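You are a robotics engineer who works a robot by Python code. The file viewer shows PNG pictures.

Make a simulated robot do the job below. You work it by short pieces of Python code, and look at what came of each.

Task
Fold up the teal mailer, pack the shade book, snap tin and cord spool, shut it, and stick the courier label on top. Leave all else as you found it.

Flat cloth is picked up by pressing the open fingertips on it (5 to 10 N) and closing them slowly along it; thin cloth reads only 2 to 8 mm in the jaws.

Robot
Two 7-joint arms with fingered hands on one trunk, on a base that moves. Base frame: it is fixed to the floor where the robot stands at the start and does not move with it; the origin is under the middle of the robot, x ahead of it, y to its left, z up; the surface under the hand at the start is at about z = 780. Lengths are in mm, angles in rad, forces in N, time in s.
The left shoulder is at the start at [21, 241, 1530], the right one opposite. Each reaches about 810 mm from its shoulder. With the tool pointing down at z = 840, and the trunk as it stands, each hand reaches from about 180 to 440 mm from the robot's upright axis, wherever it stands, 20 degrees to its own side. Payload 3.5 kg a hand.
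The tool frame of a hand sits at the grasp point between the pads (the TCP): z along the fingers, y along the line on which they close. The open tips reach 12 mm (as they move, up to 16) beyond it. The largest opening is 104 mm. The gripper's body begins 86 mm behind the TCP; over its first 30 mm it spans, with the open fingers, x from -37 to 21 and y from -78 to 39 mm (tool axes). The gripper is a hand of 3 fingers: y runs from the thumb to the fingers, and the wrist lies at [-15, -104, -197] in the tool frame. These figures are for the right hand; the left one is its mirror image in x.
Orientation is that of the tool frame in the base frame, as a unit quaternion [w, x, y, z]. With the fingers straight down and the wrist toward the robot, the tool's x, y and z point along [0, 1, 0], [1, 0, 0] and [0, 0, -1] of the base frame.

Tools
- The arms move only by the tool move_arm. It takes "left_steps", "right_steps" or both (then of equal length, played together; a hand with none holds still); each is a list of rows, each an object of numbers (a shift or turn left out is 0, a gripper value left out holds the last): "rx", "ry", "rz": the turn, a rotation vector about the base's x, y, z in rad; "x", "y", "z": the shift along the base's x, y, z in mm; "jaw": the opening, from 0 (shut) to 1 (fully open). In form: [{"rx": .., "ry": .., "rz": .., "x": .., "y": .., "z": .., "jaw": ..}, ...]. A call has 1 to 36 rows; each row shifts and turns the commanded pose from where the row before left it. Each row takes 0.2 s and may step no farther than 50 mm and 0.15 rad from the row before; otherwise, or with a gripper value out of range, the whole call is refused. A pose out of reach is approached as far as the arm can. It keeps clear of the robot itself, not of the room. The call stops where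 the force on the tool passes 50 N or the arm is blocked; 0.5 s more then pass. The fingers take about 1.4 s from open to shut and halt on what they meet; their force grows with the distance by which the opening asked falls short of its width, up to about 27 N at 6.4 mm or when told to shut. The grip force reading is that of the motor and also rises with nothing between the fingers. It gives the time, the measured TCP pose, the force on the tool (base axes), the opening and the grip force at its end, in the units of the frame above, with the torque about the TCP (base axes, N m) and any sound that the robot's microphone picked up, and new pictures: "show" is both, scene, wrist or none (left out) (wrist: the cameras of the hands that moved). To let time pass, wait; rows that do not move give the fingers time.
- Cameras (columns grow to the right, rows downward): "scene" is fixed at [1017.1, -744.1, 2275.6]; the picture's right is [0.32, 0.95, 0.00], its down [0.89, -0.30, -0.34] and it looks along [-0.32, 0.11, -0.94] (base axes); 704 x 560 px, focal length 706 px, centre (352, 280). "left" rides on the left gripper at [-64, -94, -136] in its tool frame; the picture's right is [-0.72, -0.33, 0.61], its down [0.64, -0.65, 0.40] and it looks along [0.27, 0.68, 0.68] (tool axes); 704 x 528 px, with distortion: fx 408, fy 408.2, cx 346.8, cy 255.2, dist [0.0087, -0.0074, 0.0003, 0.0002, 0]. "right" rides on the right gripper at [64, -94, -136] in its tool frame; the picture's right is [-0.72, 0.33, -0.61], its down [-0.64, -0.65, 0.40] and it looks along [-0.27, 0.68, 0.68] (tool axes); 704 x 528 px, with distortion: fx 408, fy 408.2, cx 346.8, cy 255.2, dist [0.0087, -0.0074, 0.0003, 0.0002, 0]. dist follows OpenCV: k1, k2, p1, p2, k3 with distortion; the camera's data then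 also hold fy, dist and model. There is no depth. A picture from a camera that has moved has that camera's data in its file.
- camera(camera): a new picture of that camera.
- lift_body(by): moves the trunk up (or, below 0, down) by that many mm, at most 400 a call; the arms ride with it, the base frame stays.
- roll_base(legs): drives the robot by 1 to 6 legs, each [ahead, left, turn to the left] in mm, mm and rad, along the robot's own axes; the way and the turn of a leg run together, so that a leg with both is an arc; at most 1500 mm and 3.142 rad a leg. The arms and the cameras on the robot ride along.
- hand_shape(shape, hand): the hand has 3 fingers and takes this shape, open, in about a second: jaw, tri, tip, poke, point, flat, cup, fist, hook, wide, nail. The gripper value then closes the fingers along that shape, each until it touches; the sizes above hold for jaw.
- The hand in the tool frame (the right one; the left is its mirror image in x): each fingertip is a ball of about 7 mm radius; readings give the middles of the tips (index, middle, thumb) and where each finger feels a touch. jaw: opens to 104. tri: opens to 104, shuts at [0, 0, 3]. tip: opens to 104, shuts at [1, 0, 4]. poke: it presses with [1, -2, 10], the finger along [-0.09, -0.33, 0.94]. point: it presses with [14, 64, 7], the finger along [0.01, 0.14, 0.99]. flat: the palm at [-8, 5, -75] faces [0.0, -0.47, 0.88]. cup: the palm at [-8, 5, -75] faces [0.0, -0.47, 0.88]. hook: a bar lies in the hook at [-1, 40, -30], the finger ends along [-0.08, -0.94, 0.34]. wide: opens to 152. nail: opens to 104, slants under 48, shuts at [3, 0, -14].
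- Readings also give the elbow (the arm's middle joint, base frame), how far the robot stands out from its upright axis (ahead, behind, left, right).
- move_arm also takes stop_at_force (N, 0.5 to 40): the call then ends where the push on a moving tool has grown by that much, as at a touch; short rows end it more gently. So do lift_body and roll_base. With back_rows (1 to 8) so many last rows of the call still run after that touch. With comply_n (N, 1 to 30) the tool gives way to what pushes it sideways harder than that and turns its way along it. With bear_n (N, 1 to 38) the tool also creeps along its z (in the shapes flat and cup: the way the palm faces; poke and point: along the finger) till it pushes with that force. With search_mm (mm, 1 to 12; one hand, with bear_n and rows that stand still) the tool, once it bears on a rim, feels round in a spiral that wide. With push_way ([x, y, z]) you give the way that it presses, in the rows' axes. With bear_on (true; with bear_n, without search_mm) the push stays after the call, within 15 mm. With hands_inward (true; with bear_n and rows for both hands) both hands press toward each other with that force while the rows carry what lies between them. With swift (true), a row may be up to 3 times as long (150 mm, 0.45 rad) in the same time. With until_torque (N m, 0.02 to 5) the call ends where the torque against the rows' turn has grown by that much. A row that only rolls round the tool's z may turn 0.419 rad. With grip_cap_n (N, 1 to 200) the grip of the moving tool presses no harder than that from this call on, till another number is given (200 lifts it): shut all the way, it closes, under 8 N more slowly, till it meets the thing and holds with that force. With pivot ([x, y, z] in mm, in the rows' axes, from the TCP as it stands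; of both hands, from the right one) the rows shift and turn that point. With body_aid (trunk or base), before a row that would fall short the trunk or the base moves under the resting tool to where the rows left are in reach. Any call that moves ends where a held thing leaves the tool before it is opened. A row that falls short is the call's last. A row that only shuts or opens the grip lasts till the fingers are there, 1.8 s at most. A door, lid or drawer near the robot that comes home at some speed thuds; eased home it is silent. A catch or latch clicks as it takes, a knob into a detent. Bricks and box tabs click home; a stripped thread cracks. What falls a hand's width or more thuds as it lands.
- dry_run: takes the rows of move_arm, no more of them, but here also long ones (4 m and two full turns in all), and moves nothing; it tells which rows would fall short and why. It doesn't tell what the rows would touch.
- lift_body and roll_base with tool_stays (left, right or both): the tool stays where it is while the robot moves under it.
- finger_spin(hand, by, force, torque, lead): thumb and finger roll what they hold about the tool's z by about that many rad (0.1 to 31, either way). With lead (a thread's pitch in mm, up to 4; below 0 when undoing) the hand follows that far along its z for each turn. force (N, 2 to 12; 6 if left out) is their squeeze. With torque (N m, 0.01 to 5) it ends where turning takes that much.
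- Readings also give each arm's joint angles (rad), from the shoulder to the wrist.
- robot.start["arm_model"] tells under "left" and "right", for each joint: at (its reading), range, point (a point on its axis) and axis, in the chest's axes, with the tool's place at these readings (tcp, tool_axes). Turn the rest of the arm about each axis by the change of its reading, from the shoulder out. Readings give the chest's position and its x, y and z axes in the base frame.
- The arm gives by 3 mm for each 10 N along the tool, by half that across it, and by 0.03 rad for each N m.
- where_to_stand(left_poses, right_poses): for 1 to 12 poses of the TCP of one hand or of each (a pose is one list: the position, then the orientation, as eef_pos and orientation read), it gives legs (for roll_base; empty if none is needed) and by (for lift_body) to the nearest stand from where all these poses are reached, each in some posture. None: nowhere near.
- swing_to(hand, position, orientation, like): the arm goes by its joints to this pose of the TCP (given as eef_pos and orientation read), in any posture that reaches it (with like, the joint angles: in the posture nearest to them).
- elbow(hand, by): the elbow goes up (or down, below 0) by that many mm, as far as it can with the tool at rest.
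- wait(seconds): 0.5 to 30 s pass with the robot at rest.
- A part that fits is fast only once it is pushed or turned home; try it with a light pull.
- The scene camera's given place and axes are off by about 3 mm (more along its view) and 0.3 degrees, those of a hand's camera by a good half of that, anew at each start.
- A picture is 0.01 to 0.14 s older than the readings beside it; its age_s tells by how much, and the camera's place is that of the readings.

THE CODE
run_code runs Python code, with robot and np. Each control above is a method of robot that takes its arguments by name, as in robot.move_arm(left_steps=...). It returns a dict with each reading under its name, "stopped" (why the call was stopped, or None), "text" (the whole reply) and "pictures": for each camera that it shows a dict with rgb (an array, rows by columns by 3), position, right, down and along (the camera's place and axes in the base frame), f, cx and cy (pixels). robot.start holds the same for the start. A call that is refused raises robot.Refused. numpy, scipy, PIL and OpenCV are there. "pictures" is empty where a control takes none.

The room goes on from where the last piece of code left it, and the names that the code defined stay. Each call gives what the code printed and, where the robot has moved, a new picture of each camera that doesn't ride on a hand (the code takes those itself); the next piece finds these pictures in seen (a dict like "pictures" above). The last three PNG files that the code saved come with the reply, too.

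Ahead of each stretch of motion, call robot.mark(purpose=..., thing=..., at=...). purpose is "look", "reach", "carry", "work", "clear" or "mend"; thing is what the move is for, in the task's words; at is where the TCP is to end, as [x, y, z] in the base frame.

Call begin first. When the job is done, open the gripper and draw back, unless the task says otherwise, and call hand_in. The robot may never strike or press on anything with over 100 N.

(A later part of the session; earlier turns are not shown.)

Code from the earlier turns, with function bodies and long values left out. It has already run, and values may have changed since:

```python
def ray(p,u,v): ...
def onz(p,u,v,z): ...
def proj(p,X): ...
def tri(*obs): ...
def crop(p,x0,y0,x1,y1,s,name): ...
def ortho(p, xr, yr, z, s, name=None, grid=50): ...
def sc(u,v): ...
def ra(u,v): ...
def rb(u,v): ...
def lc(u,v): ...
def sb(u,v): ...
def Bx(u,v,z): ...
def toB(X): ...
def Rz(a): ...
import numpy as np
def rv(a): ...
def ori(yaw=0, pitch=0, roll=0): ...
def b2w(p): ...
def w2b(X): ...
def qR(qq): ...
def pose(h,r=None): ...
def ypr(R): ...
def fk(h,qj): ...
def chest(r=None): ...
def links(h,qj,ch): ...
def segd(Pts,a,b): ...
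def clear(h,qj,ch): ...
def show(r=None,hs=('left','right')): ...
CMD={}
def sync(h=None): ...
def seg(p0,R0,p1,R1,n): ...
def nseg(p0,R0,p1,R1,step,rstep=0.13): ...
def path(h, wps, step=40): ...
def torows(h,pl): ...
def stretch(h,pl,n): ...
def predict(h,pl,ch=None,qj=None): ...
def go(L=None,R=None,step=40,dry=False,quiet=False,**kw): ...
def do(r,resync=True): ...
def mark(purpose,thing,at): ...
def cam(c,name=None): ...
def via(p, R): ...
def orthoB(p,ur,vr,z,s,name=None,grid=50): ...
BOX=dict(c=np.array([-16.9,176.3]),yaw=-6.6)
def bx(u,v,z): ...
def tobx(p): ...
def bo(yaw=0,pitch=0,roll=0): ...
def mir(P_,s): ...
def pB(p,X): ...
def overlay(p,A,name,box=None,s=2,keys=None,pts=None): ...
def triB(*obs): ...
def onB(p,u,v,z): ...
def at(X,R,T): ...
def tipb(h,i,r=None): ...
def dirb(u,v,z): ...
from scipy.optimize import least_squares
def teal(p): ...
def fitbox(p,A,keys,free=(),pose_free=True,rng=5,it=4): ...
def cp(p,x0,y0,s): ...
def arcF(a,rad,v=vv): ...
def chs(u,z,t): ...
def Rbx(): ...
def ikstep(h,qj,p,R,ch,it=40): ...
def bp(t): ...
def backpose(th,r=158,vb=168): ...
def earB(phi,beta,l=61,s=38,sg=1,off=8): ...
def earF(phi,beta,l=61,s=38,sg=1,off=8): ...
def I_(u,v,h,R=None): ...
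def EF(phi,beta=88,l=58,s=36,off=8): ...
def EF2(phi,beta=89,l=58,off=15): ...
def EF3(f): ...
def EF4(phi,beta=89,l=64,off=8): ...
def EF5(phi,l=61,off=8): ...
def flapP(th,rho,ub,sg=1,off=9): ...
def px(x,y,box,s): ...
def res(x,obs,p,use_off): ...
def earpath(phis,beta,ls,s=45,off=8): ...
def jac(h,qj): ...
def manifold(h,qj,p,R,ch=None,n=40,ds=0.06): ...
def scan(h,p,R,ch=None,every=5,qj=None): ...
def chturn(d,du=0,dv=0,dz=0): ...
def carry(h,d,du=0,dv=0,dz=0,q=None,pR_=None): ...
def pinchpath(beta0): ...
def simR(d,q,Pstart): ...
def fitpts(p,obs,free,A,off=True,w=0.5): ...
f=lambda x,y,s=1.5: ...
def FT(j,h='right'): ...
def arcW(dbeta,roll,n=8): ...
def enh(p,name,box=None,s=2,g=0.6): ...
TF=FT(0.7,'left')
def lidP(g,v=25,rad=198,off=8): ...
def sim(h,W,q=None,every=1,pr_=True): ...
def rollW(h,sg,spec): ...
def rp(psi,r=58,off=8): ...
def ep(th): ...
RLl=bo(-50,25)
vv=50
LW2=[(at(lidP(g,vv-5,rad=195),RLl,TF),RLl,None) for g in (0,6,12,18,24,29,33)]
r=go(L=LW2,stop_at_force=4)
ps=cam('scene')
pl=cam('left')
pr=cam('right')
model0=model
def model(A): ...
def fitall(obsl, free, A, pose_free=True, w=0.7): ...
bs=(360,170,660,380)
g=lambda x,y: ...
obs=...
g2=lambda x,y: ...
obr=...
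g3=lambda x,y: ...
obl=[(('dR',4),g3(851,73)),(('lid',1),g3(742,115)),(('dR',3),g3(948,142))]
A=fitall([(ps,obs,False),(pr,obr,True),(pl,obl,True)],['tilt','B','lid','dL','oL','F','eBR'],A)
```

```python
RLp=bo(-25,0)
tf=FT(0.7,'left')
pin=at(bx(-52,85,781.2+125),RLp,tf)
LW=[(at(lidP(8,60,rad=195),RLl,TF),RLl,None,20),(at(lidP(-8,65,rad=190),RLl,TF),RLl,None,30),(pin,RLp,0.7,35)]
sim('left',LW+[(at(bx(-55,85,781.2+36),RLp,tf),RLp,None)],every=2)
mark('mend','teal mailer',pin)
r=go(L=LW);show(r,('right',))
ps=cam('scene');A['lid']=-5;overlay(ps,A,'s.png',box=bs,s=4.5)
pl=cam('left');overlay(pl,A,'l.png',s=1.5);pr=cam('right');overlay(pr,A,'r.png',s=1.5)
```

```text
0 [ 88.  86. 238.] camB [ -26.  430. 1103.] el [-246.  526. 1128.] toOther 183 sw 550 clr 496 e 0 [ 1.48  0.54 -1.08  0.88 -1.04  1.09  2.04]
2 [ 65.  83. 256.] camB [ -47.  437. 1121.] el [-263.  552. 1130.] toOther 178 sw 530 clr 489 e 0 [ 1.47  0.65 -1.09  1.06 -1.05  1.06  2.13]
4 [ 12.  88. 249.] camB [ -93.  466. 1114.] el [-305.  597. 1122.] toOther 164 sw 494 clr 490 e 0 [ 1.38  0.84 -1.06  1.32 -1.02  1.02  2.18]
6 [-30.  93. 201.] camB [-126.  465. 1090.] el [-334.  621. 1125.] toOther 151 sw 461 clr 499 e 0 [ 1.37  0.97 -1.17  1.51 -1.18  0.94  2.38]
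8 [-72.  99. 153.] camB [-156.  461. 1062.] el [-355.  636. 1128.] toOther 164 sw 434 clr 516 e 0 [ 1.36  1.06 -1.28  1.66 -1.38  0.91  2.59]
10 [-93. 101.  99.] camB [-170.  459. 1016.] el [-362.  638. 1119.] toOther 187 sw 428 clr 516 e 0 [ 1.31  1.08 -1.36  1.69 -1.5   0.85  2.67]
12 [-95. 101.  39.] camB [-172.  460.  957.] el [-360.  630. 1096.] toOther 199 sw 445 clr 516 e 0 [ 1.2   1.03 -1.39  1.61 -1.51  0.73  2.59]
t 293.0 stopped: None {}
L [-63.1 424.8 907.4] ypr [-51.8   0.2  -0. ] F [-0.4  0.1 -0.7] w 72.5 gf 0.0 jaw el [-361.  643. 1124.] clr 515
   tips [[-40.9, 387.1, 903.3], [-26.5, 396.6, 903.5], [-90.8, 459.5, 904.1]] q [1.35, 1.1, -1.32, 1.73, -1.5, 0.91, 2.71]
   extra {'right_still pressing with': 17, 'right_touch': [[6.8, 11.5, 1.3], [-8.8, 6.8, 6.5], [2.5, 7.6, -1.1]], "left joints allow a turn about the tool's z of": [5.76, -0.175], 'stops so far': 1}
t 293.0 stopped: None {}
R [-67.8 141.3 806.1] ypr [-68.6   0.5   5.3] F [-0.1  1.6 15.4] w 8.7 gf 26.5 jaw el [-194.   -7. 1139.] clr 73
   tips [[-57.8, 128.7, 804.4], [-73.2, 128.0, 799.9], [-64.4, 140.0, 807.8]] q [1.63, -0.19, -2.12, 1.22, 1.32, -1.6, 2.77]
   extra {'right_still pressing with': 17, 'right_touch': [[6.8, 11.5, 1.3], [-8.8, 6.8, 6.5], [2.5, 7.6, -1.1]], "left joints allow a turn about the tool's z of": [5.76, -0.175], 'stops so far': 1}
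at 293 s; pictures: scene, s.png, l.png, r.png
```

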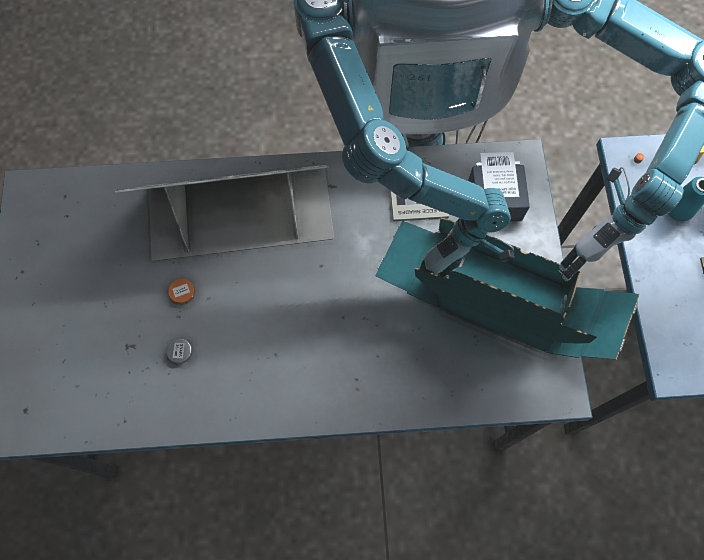

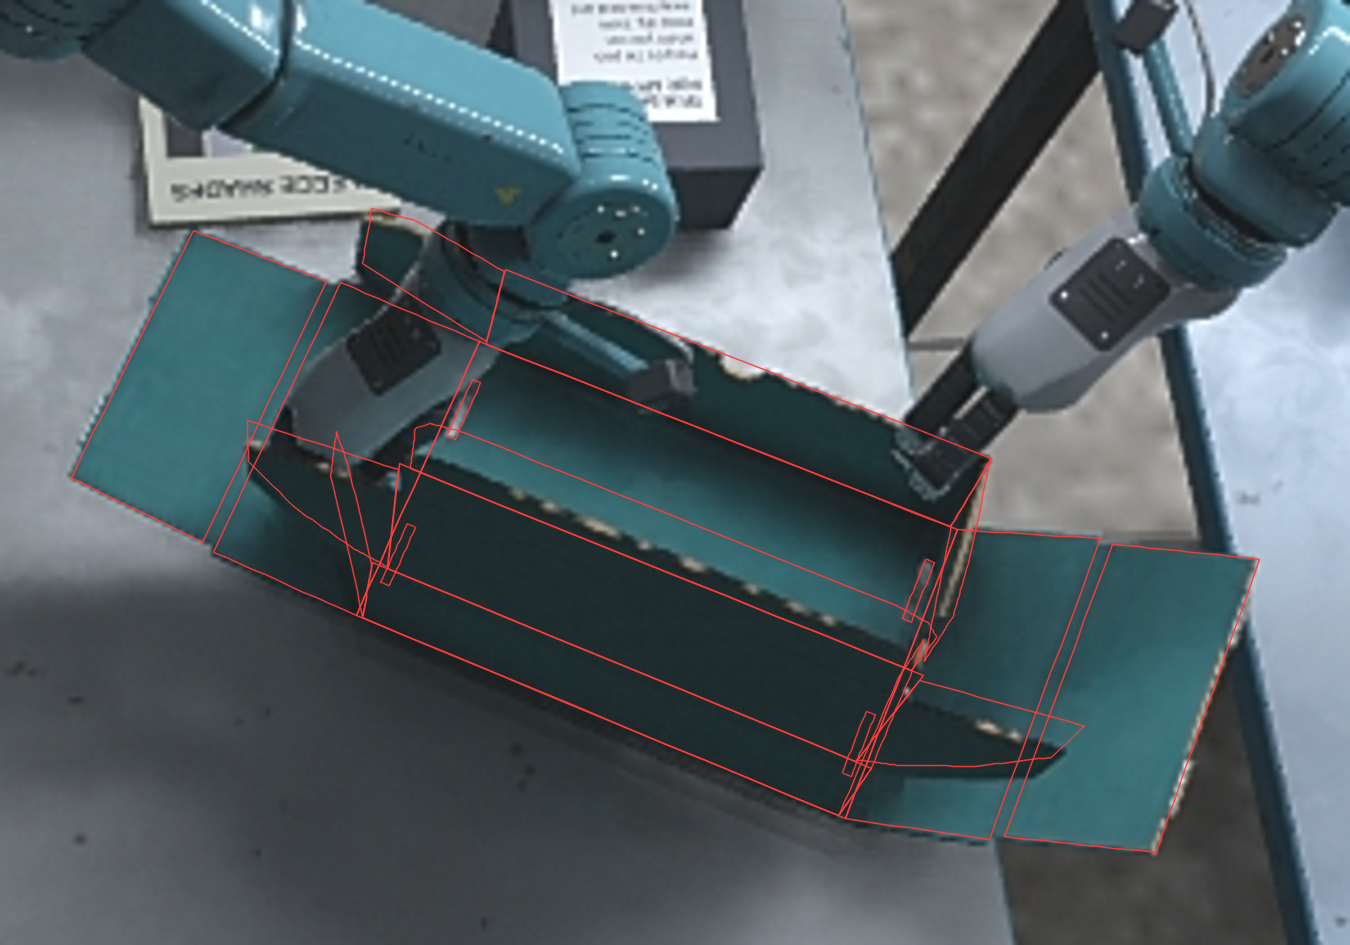

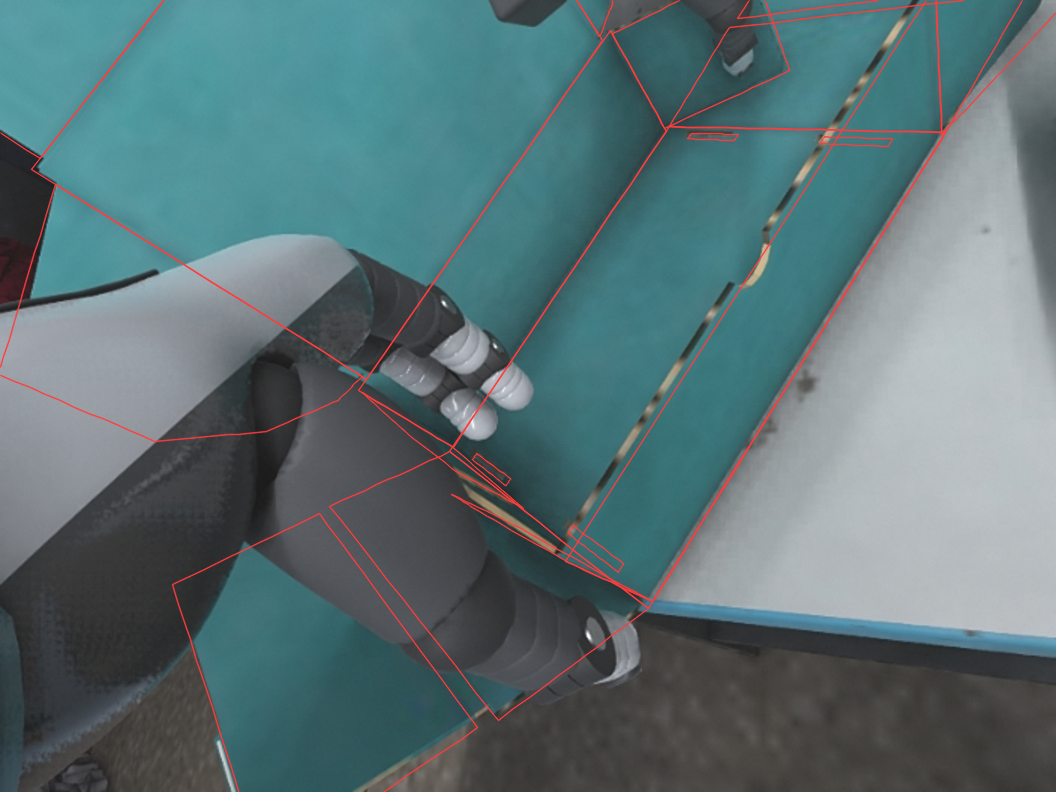

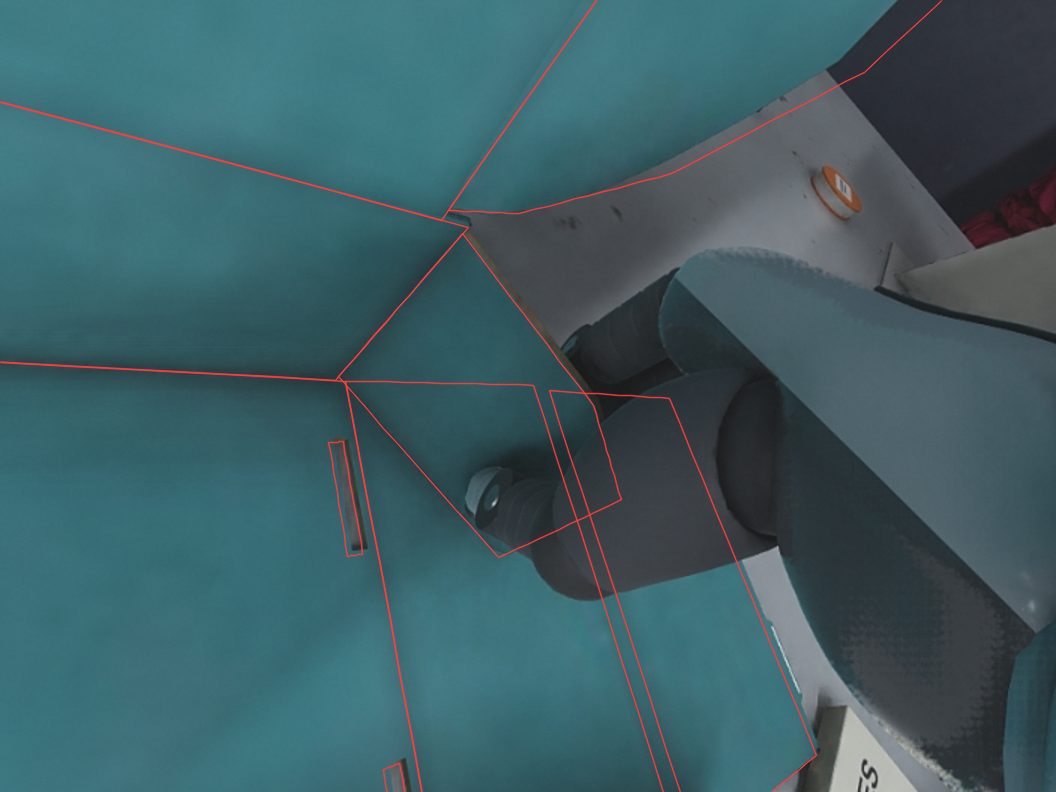

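```python
A['lid']=-9
PV=bx(35,-152,0);X0=bx(-70,85,781.2+34)
LW=[(at(bx(-57,85,781.2+34),RLp,tf),RLp,None,30)]
LW2=[(at(PV+Rz(np.radians(a))@(X0-PV),RLp,tf),RLp,None) for a in (0,3,6,9,12,15,17)]
d=go(L=LW+LW2,dry=True)
mark('mend','teal mailer',LW2[-1][0])
r=go(L=LW,quiet=True)
r=go(L=LW2,stop_at_force=8);show(r,('right',))
print(tipb('left',0),tipb('left',1),r.get('left_touch'))
BOX['c']=(PV+Rz(np.radians(16))@(bx(0,0,0)-PV))[:2];BOX['yaw']+=16
ps=cam('scene');overlay(ps,A,'s.png',box=bs,s=4.5)
pl=cam('left');overlay(pl,A,'l.png',s=1.5);pr=cam('right');overlay(pr,A,'r.png',s=1.5)
```

```text
left pred clr [515, 515, 515, 515, 515, 515, 515, 515, 515, 515, 511] maxerr 0 elbow [-422.  663. 1116.] q [ 1.11  1.27 -1.43  1.98 -1.7   0.62  2.8 ] sh-wr 367
11 rows; every row is in reach
left fingertips at the last pose, as now bent (base frame): [[577.0, -136.0, 815.0], [593.0, -131.0, 814.0], [551.0, -52.0, 816.0]]
t 298.4 stopped: None {}
L [-151.6  425.8  820. ] ypr [-51.9  -0.1   0.1] F [3.1 0.9 0.2] w 72.4 gf 0.1 jaw el [-417.  664. 1112.] clr 511
   tips [[-129.5, 388.1, 815.6], [-115.1, 397.6, 815.9], [-179.3, 460.6, 817.0]] q [1.12, 1.27, -1.44, 1.98, -1.71, 0.62, 2.8]
   extra {'left_touch': [[-7.6, 40.3, 6.9], None, None], 'right_still pressing with': 17, 'right_touch': [[5.5, 10.0, 1.1], [-10.1, 7.9, 5.8], [2.2, 7.5, -1.3]], "left joints allow a turn about the tool's z of": [5.934, 0.0], 'stops so far': 1}
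t 298.4 stopped: None {}
R [-68.9 140.3 804.7] ypr [-68.5   0.7   5.1] F [-2.4 -1.3 17.1] w 8.9 gf 26.6 jaw el [-194.   -6. 1140.] clr 73
   tips [[-59.7, 129.6, 804.1], [-73.0, 124.9, 798.9], [-65.8, 139.4, 806.2]] q [1.63, -0.18, -2.12, 1.22, 1.32, -1.61, 2.77]
   extra {'left_touch': [[-7.6, 40.3, 6.9], None, None], 'right_still pressing with': 17, 'right_touch': [[5.5, 10.0, 1.1], [-10.1, 7.9, 5.8], [2.2, 7.5, -1.3]], "left joints allow a turn about the tool's z of": [5.934, 0.0], 'stops so far': 1}
[-137.8   38.2  815.6] [-129.2   53.1  815.9] [[-7.6, 40.3, 6.9], None, None]
at 298 s; pictures: scene, s.png, l.png, r.png
```

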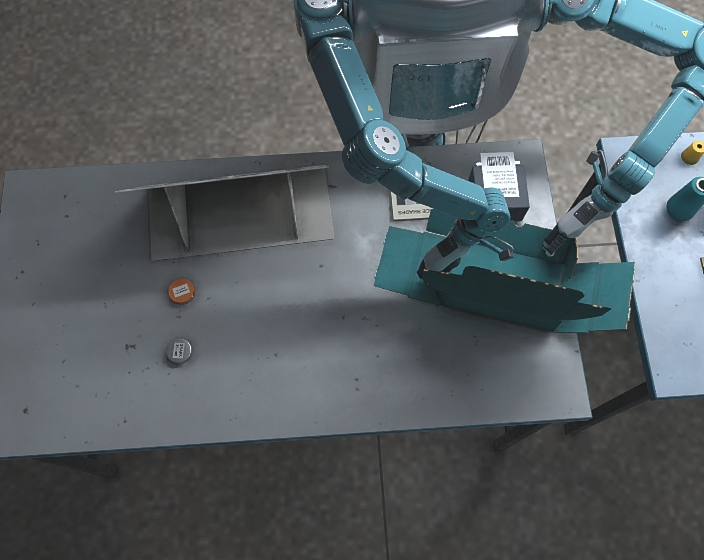

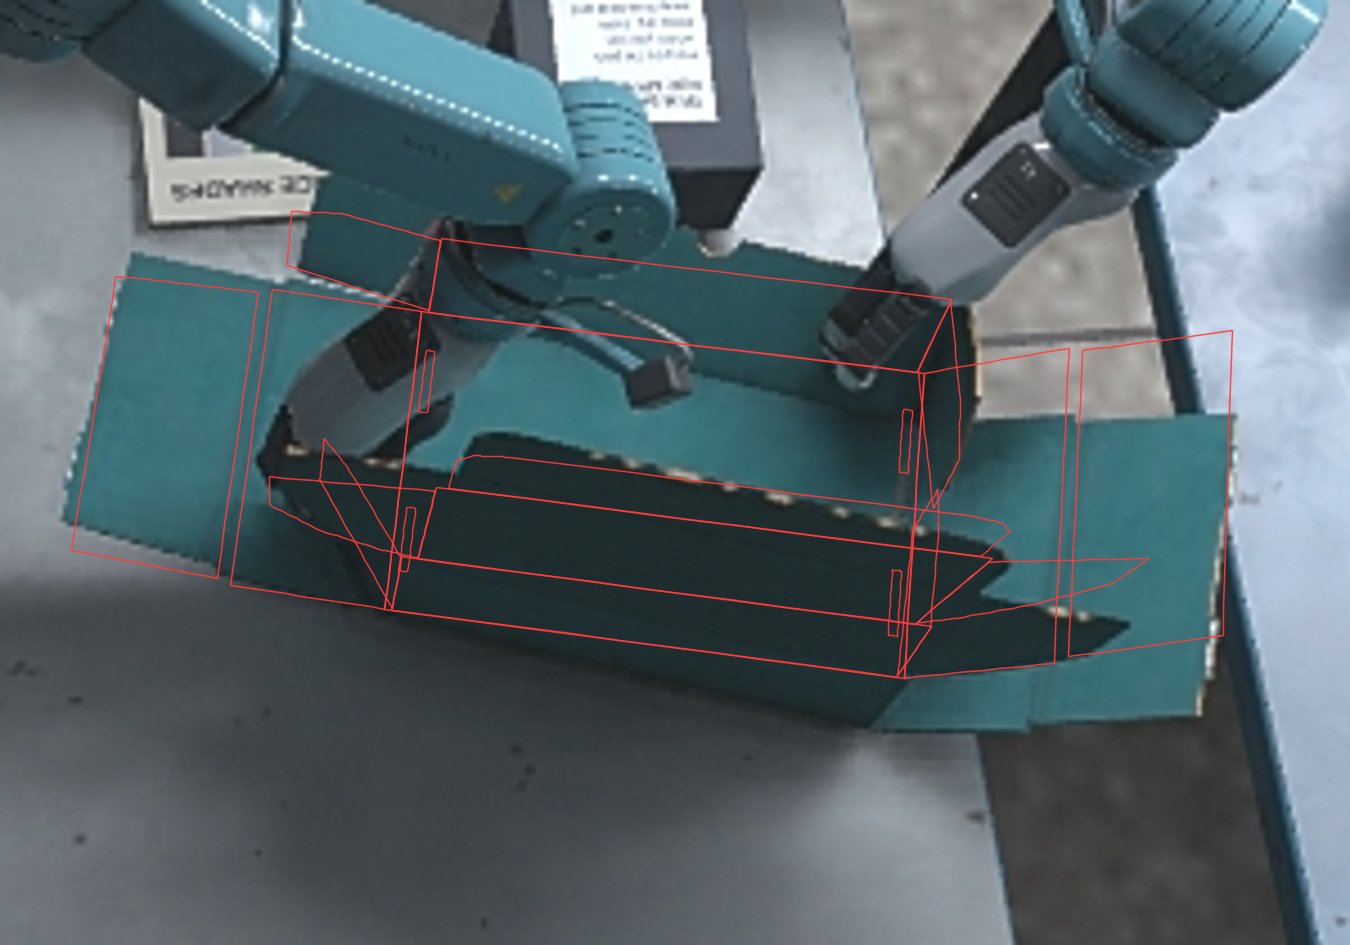

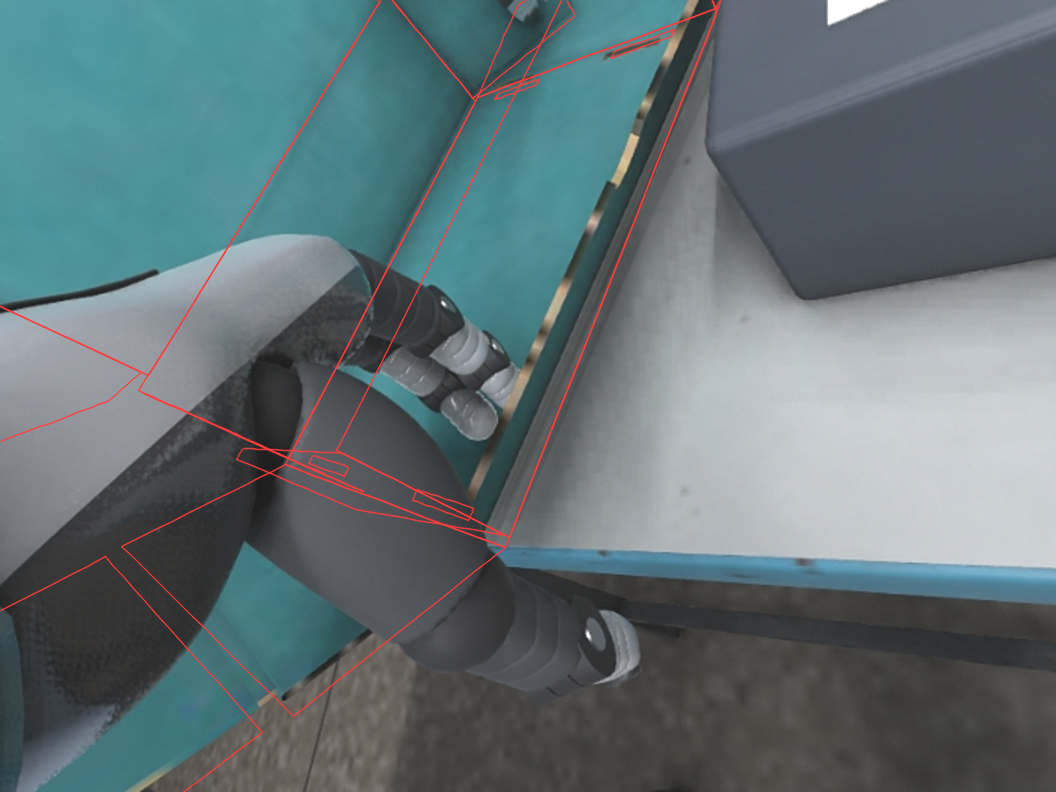

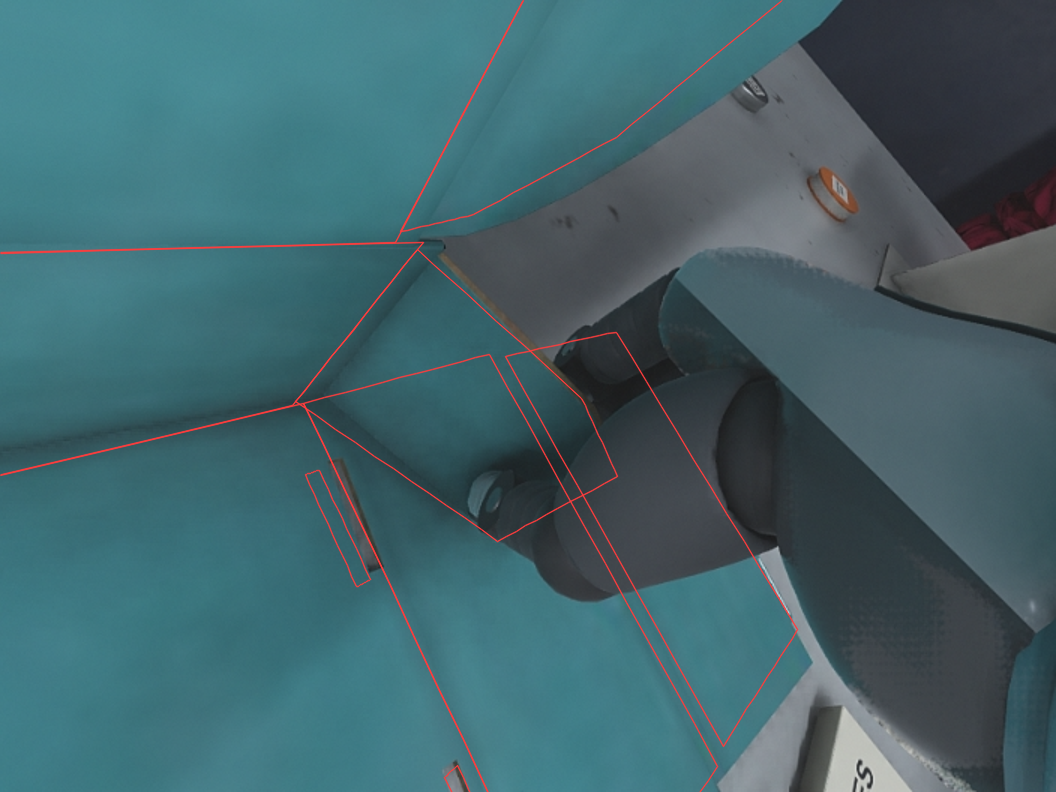

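```python
obs=[(('iR',2),g(64,520)),(('iR',3),g(133,254)),(('base',2),g(872,728)),(('oL',2),g(1029,731)),(('iL',2),g(1199,715)),(('iL',3),g(1236,415)),(('oL',3),g(1073,415)),(('B',2),g(908,680)),(('dL',4),g(1130,624)),(('F',2),g(968,305)),(('dR',4),g(286,451)),(('tuck',7),g(980,595))]
A.update(F=60,tilt=1)
A=fitall([(ps,obs,False)],['tilt','B','lid','dL','oL','F'],A)
print(tipb('left',0),tipb('left',1),tipb('left',2))
TH_=np.array([0,-43.5,2.5])
LW=[(CMD['left'][0]+dirb(14,-4,2),None,None,8),(at(bx(-128,104,781.2+58),RLp,TH_),RLp,None,14),(at(bx(-91,103,781.2+62),RLp,TH_),RLp,None,8)]
d=go(L=LW,dry=True)
mark('mend','mailer front wall',LW[-1][0])
r=go(L=LW,stop_at_force=5);show(r,('right',))
print(tipb('left',2),r.get('left_touch'))
A['F']=89
ps=cam('scene');overlay(ps,A,'s.png',box=bs,s=4.5)
pl=cam('left');overlay(pl,A,'l.png',s=1.5)
```

```text
c [-56.5 293. ] yaw -16.05 {'tilt': 0.4, 'B': 89.4, 'lid': -4.7, 'dL': 10.8, 'oL': 40.6, 'F': 60.0} off [] res [-0.4  0.2 -0.2 -0.1  0.7 -0.3 -0.5 -0.9 -0.2  0.2  0.2  0.3 -0.1  0.4
  0.7  0.2  2.6 -0.  -0.3  0.  -1.  -0.5 -0.1  0.3]
[-96.5  71.3 815.6] [-85.2  84.3 815.9] [-164.3  127.1  817. ]
left pred clr [509, 506, 499, 491, 484, 483, 482, 482, 481, 481] maxerr 0 elbow [-363.  635. 1102.] q [ 1.23  1.06 -1.39  1.83 -1.71  0.76  2.88] sh-wr 400
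10 rows; every row is in reach
left fingertips at the last pose, as now bent (base frame): [[626.0, -195.0, 842.0], [642.0, -190.0, 841.0], [600.0, -111.0, 843.0]]
t 302.4 stopped: None {}
L [-88.6 383.1 846.7] ypr [-52.1  -0.1   0. ] F [-0.7  1.2  1.2] w 73.1 gf 0.1 jaw el [-364.  632. 1103.] clr 480
   tips [[-66.7, 345.3, 842.3], [-52.2, 354.7, 842.5], [-116.1, 418.0, 843.7]] q [1.24, 1.06, -1.41, 1.83, -1.7, 0.75, 2.88]
   extra {'left_touch': [None, None, [5.1, -40.7, -19.3]], 'right_still pressing with': 17, 'right_touch': [[4.7, 10.2, 1.1], [-9.9, 9.4, 6.1], [1.7, 6.9, -0.7]], "left joints allow a turn about the tool's z of": [4.363, 0.0], 'stops so far': 1}
t 302.4 stopped: None {}
R [-68.7 140.2 804.6] ypr [-68.5   0.7   5.3] F [-2.7 -1.3 17.1] w 8.9 gf 26.9 jaw el [-195.   -9. 1137.] clr 73
   tips [[-59.2, 127.9, 803.9], [-72.7, 124.8, 798.8], [-65.6, 139.3, 806.1]] q [1.63, -0.18, -2.12, 1.22, 1.32, -1.6, 2.77]
   extra {'left_touch': [None, None, [5.1, -40.7, -19.3]], 'right_still pressing with': 17, 'right_touch': [[4.7, 10.2, 1.1], [-9.9, 9.4, 6.1], [1.7, 6.9, -0.7]], "left joints allow a turn about the tool's z of": [4.363, 0.0], 'stops so far': 1}
[-91.8 103.6 843.7] [None, None, [5.1, -40.7, -19.3]]
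at 302 s; pictures: scene, s.png, l.png
```

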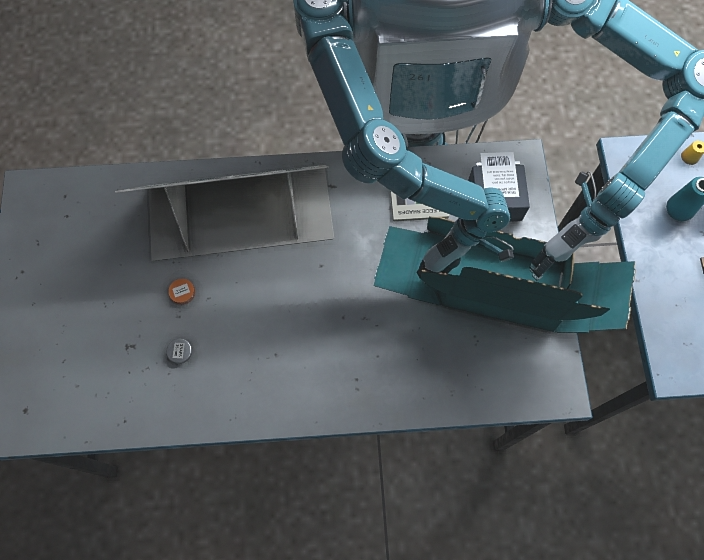

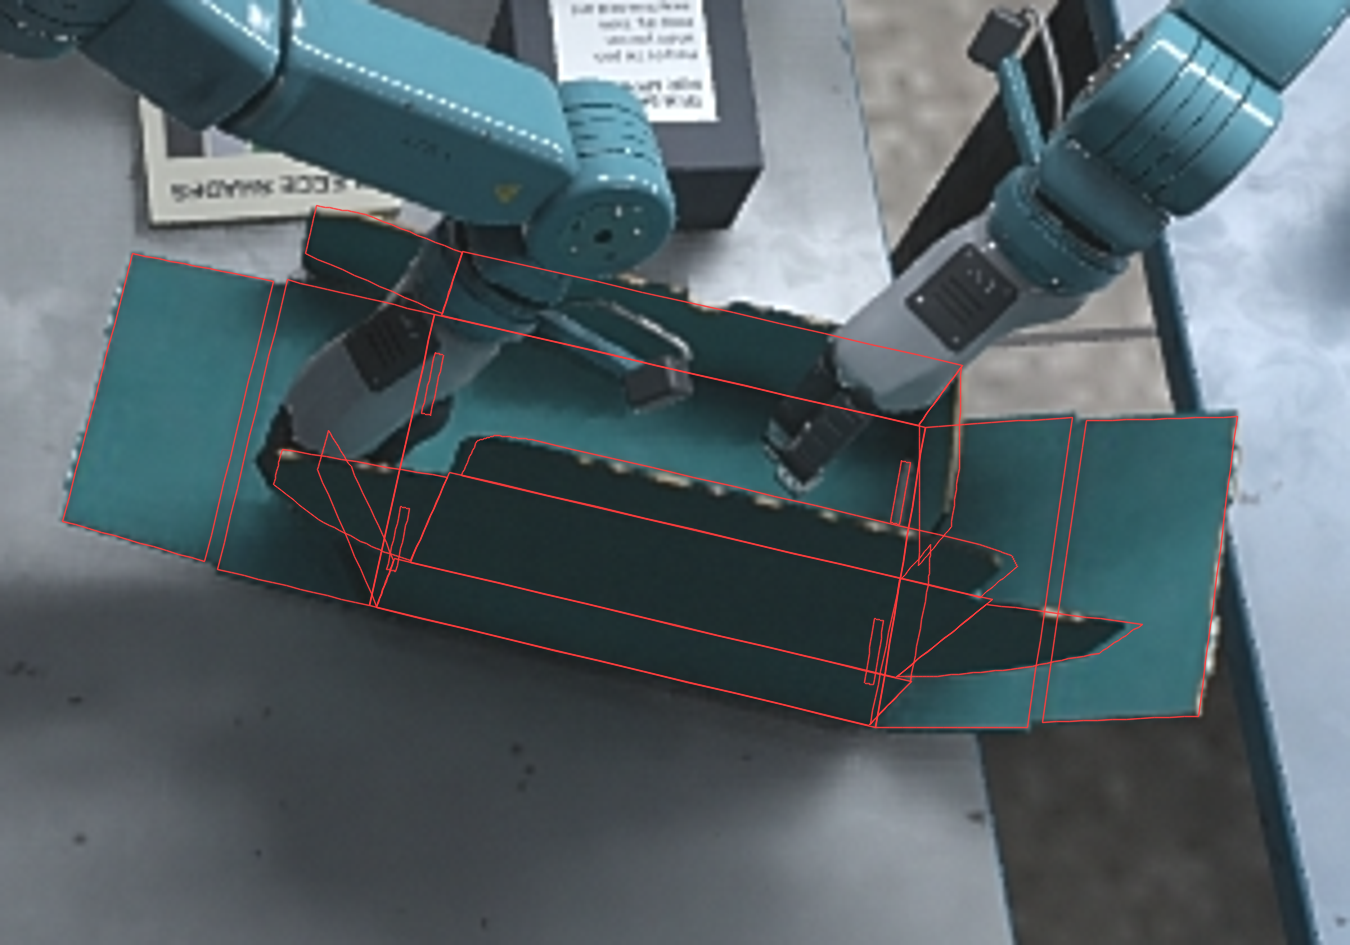

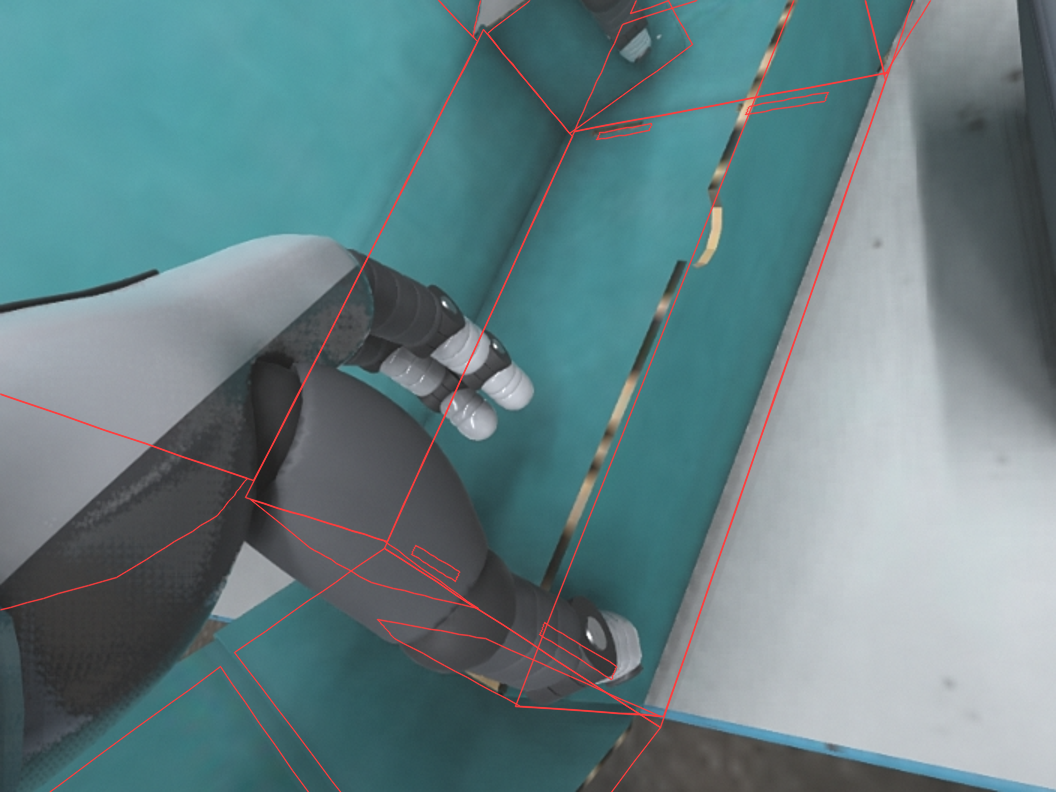

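```python
A['F']=85
S2pre=[(62,135,-26,-38,0,.7),(278,138,-28,-38,12,.7),(277,84,-28,-36,30,.7)]
S2a=[(*ep(th),u,yw,pt,0.7) for th,u,yw,pt in [(41,-28,-36,30),(47,-27,-39,30),(54,-26,-43,29),(61,-25,-47,27),(68,-23,-52,25)]]+[(168,130,-21,-57,23,.7),(150,136,-19,-62,22,.7),(131,138,-17,-67,21,.7),(112,136,-15,-72,20,.7)]
S2b=[(*rp(ps_),-12,yw,pt,j) for ps_,yw,pt,j in [(125,-77,18,.7),(140,-82,15,.7),(155,-86,11,.7),(170,-90,7,.7),(185,-90,3,.68),(200,-90,0,.64),(215,-90,0,.57),(230,-90,0,.47),(243,-90,0,.35),(254,-90,0,.24),(263,-90,0,.15)]]
LW=[(CMD['left'][0]+dirb(-7,0,6),None,None)]+rollW('left',1,S2pre)
sim('left',LW+rollW('left',1,S2a+S2b),every=3)
d=go(L=LW+rollW('left',1,S2a+S2b),dry=True,step=45)
if 'every row is in reach' in d['text']:
    mark('reach','mailer left side flap',LW[-1][0])
    r=go(L=LW,step=35)
    print(tipb('left',0),tipb('left',1),r.get('left_touch'))
    ps=cam('scene');overlay(ps,A,'s.png',box=(400,170,700,380),s=4.5)
    pl=cam('left');overlay(pl,A,'l.png',s=1.5)
```

```text
0 [-63.  78.  71.] camB [-204.  419.  988.] el [-369.  638. 1107.] toOther 164 sw 393 clr 480 e 0 [ 1.24  1.08 -1.4   1.86 -1.71  0.76  2.89]
3 [-62. 123. 138.] camB [-192.  470. 1051.] el [-385.  652. 1133.] toOther 183 sw 405 clr 516 e 0 [ 1.33  1.17 -1.31  1.8  -1.43  0.89  2.65]
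6 [-63. 231. 134.] camB [-171.  585. 1037.] el [-396.  656. 1129.] toOther 285 sw 479 clr 516 e 0 [ 1.25  1.2  -1.21  1.41 -1.06  0.98  2.09]
9 [-63. 301. 110.] camB [-163.  667.  991.] el [-373.  639. 1102.] toOther 356 sw 546 clr 516 e 0 [ 1.15  1.08 -1.09  0.92 -0.77  1.16  1.64]
12 [-61. 276.  64.] camB [-181.  654.  916.] el [-383.  629. 1062.] toOther 342 sw 552 clr 516 e 0 [ 0.91  1.02 -0.97  0.85 -0.52  1.12  1.37]
15 [-54. 240. 101.] camB [-165.  640.  960.] el [-371.  631. 1081.] toOther 298 sw 542 clr 516 e 0 [ 1.05  1.03 -1.04  0.95 -0.64  1.22  1.48]
18 [-41. 186. 123.] camB [-136.  604.  995.] el [-339.  615. 1093.] toOther 238 sw 536 clr 516 e 0 [ 1.2   0.94 -1.12  1.01 -0.79  1.35  1.54]
21 [-24. 137. 119.] camB [ -99.  565. 1001.] el [-295.  578. 1094.] toOther 188 sw 546 clr 516 e 0 [ 1.3   0.76 -1.19  0.91 -0.89  1.5   1.48]
24 [-15. 110.  93.] camB [-71. 526. 998.] el [-266.  545. 1099.] toOther 171 sw 549 clr 516 e 0 [ 1.37  0.63 -1.3   0.88 -1.06  1.55  1.42]
27 [-15. 107.  54.] camB [-76. 508. 971.] el [-268.  542. 1089.] toOther 171 sw 542 clr 515 e 0 [ 1.34  0.62 -1.35  0.95 -1.16  1.43  1.45]
30 [-15. 118.  27.] camB [-73. 519. 944.] el [-264.  530. 1078.] toOther 186 sw 555 clr 515 e 0 [ 1.31  0.57 -1.36  0.82 -1.17  1.43  1.35]
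31 [-15. 122.  24.] camB [-72. 523. 941.] el [-262.  527. 1077.] toOther 190 sw 558 clr 514 e 0 [ 1.31  0.56 -1.36  0.78 -1.16  1.44  1.33]
left pred clr [480, 480, 482, 516, 516, 516, 516, 516, 516, 516, 516, 516, 516, 516, 516, 516, 516, 516, 516, 516, 516, 516, 516, 516, 515, 511, 515, 515, 515, 515, 514] maxerr 0 elbow [-262.  527. 1077.] q [ 1.31  0.56 -1.36  0.78 -1.16  1.44  1.33] sh-wr 558
31 rows; every row is in reach
left fingertips at the last pose, as now bent (base frame): [[646.0, -171.0, 801.0], [660.0, -181.0, 801.0], [700.0, -100.0, 802.0]]
t 306.2 stopped: None {}
L [-32.6 596.2 845.9] ypr [-52.   29.7   0.1] F [-0.3 -0.3  0.5] w 72.0 gf 0.0 jaw el [-359.  617. 1060.] clr 516
   tips [[-12.4, 560.5, 864.0], [0.1, 572.4, 864.3], [-55.5, 625.1, 821.3]] q [0.99, 0.95, -0.98, 0.65, -0.56, 1.24, 1.34]
   extra {'right_still pressing with': 17, 'right_touch': [[5.2, 10.4, 1.4], [-9.6, 8.6, 5.9], [1.9, 7.5, -0.8]], "left joints allow a turn about the tool's z of": [0.0, -1.047], 'stops so far': 1}
[-31.6 269.3 864. ] [-22.8 284.2 864.3] None
at 306 s; pictures: scene, s.png, l.png
```

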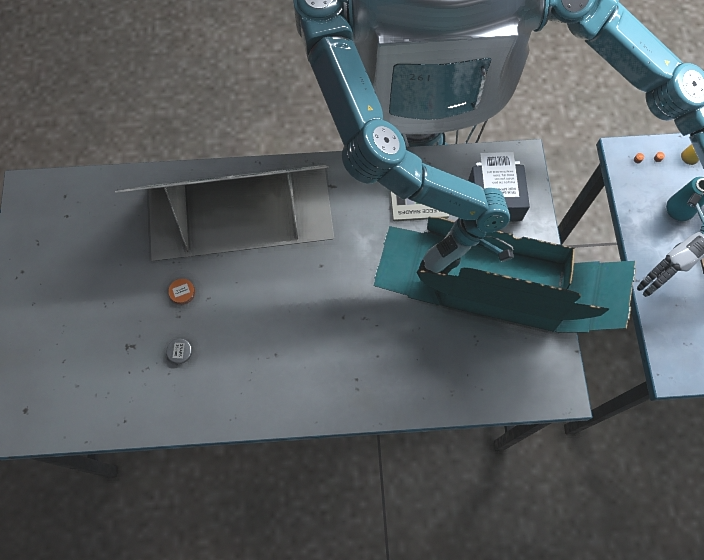

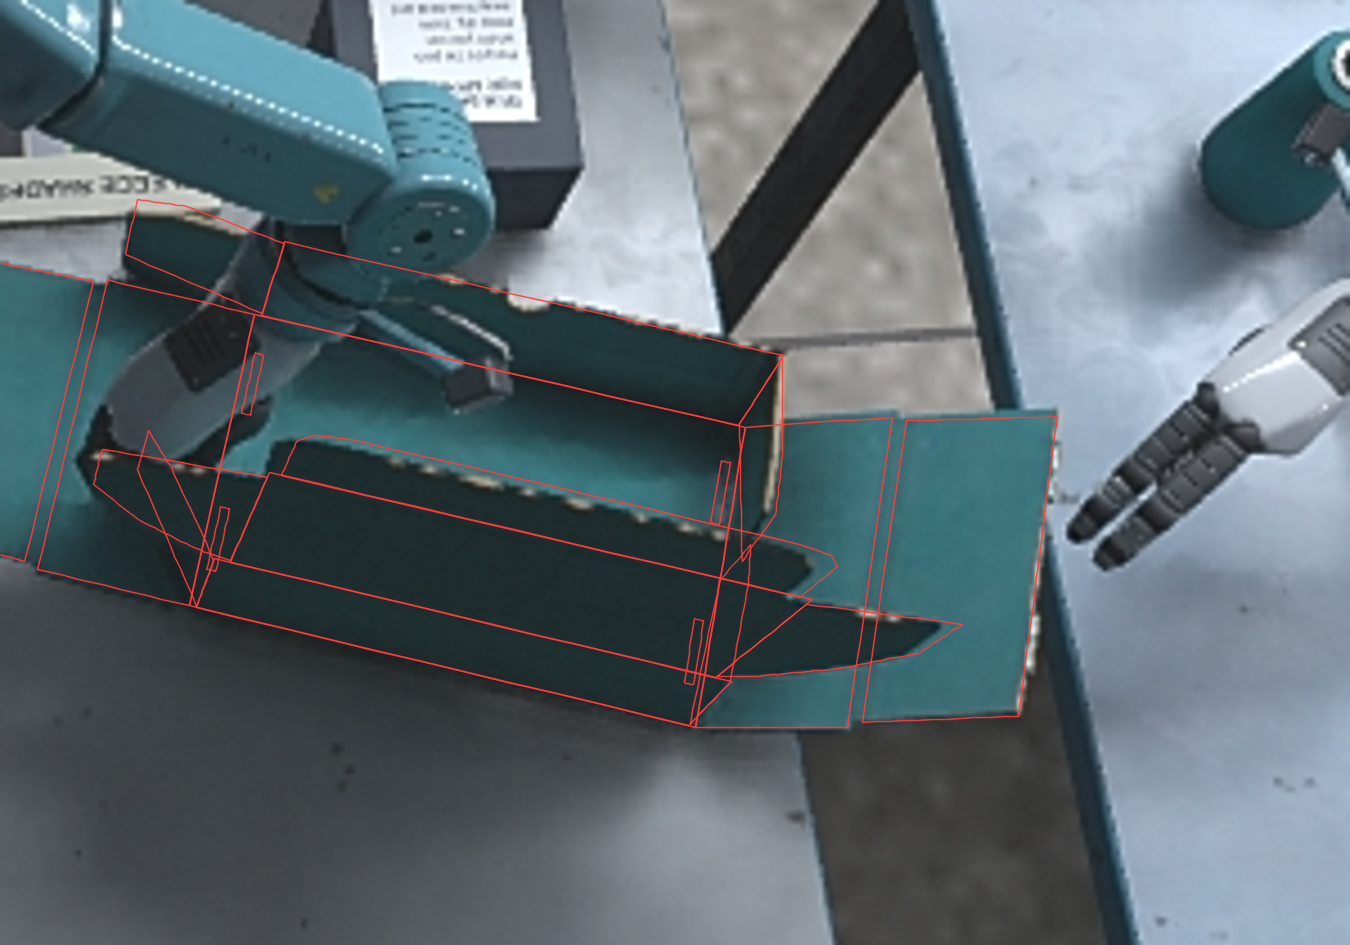

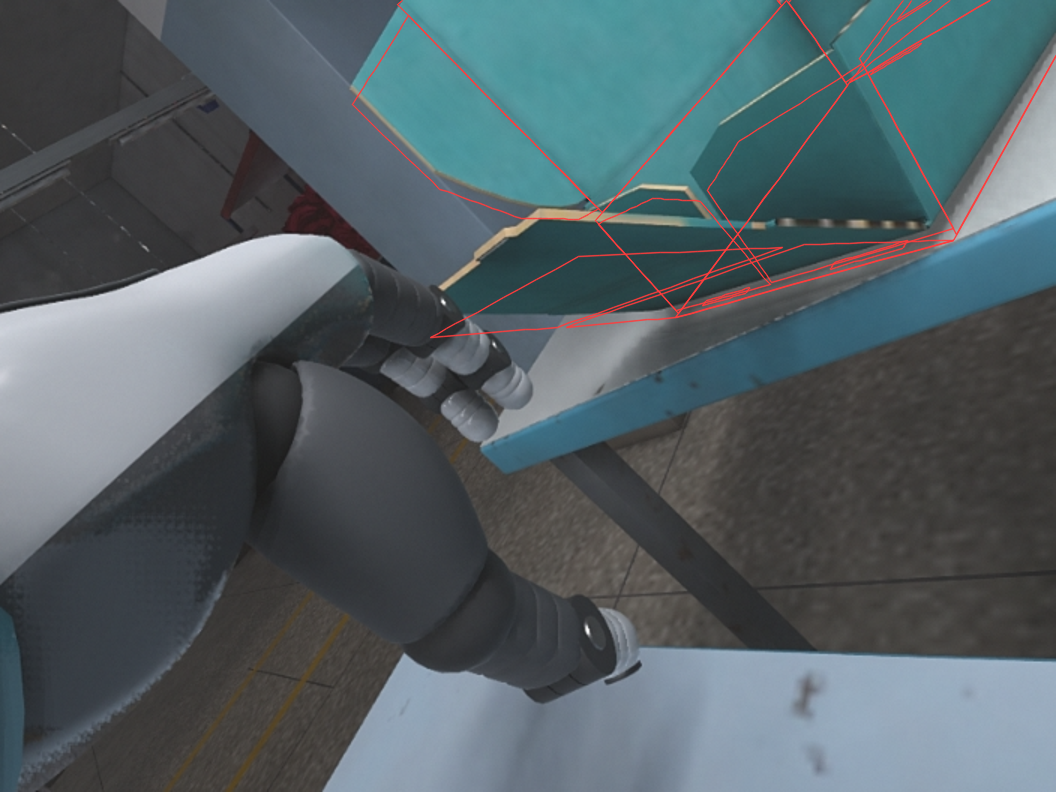

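```python
sync('right');p0=CMD['right'][0]
mark('work','mailer back wall',p0+[0,0,4])
r=go(R=[(p0+dirb(0,0,4),None,None),(p0+dirb(1,0.5,8),None,None),(None,None,None),(None,None,None)])
print(r.get('right_touch'),r['right_moment'])
bs=(400,170,700,380)
ps=cam('scene');pl=cam('left');pr=cam('right')
enh(ps,'s.png',box=bs,s=4.5,g=0.75);enh(pl,'l.png',box=(200,0,704,260),s=2.7,g=0.85);overlay(pr,dict(A,B=86),'r.png',s=1.5)
```

```text
t 307.1 stopped: None {}
R [-67.8 141.4 807.2] ypr [-68.4   0.3   4.9] F [ 0.2 -0.3  3.1] w 7.8 gf 27.5 jaw el [-191.  -15. 1131.] clr 64
   tips [[-57.4, 129.5, 805.5], [-72.4, 127.6, 800.6], [-64.4, 140.7, 809.4]] q [1.61, -0.16, -2.07, 1.23, 1.27, -1.64, 2.75]
   extra {'left_mean force': [0.07, 0.09, -0.09], 'right_mean force': [-0.55, 0.6, 2.67], 'right_touch': [[5.8, 9.8, 1.4], [-9.3, 7.0, 6.5], [2.4, 6.8, -0.5]], "right joints allow a turn about the tool's z of": [0.698, -4.189], 'stops so far': 1}
[[5.8, 9.8, 1.4], [-9.3, 7.0, 6.5], [2.4, 6.8, -0.5]] [-0.1, 0.04, 0.07]
at 307 s; pictures: scene, s.png, l.png, r.png
```

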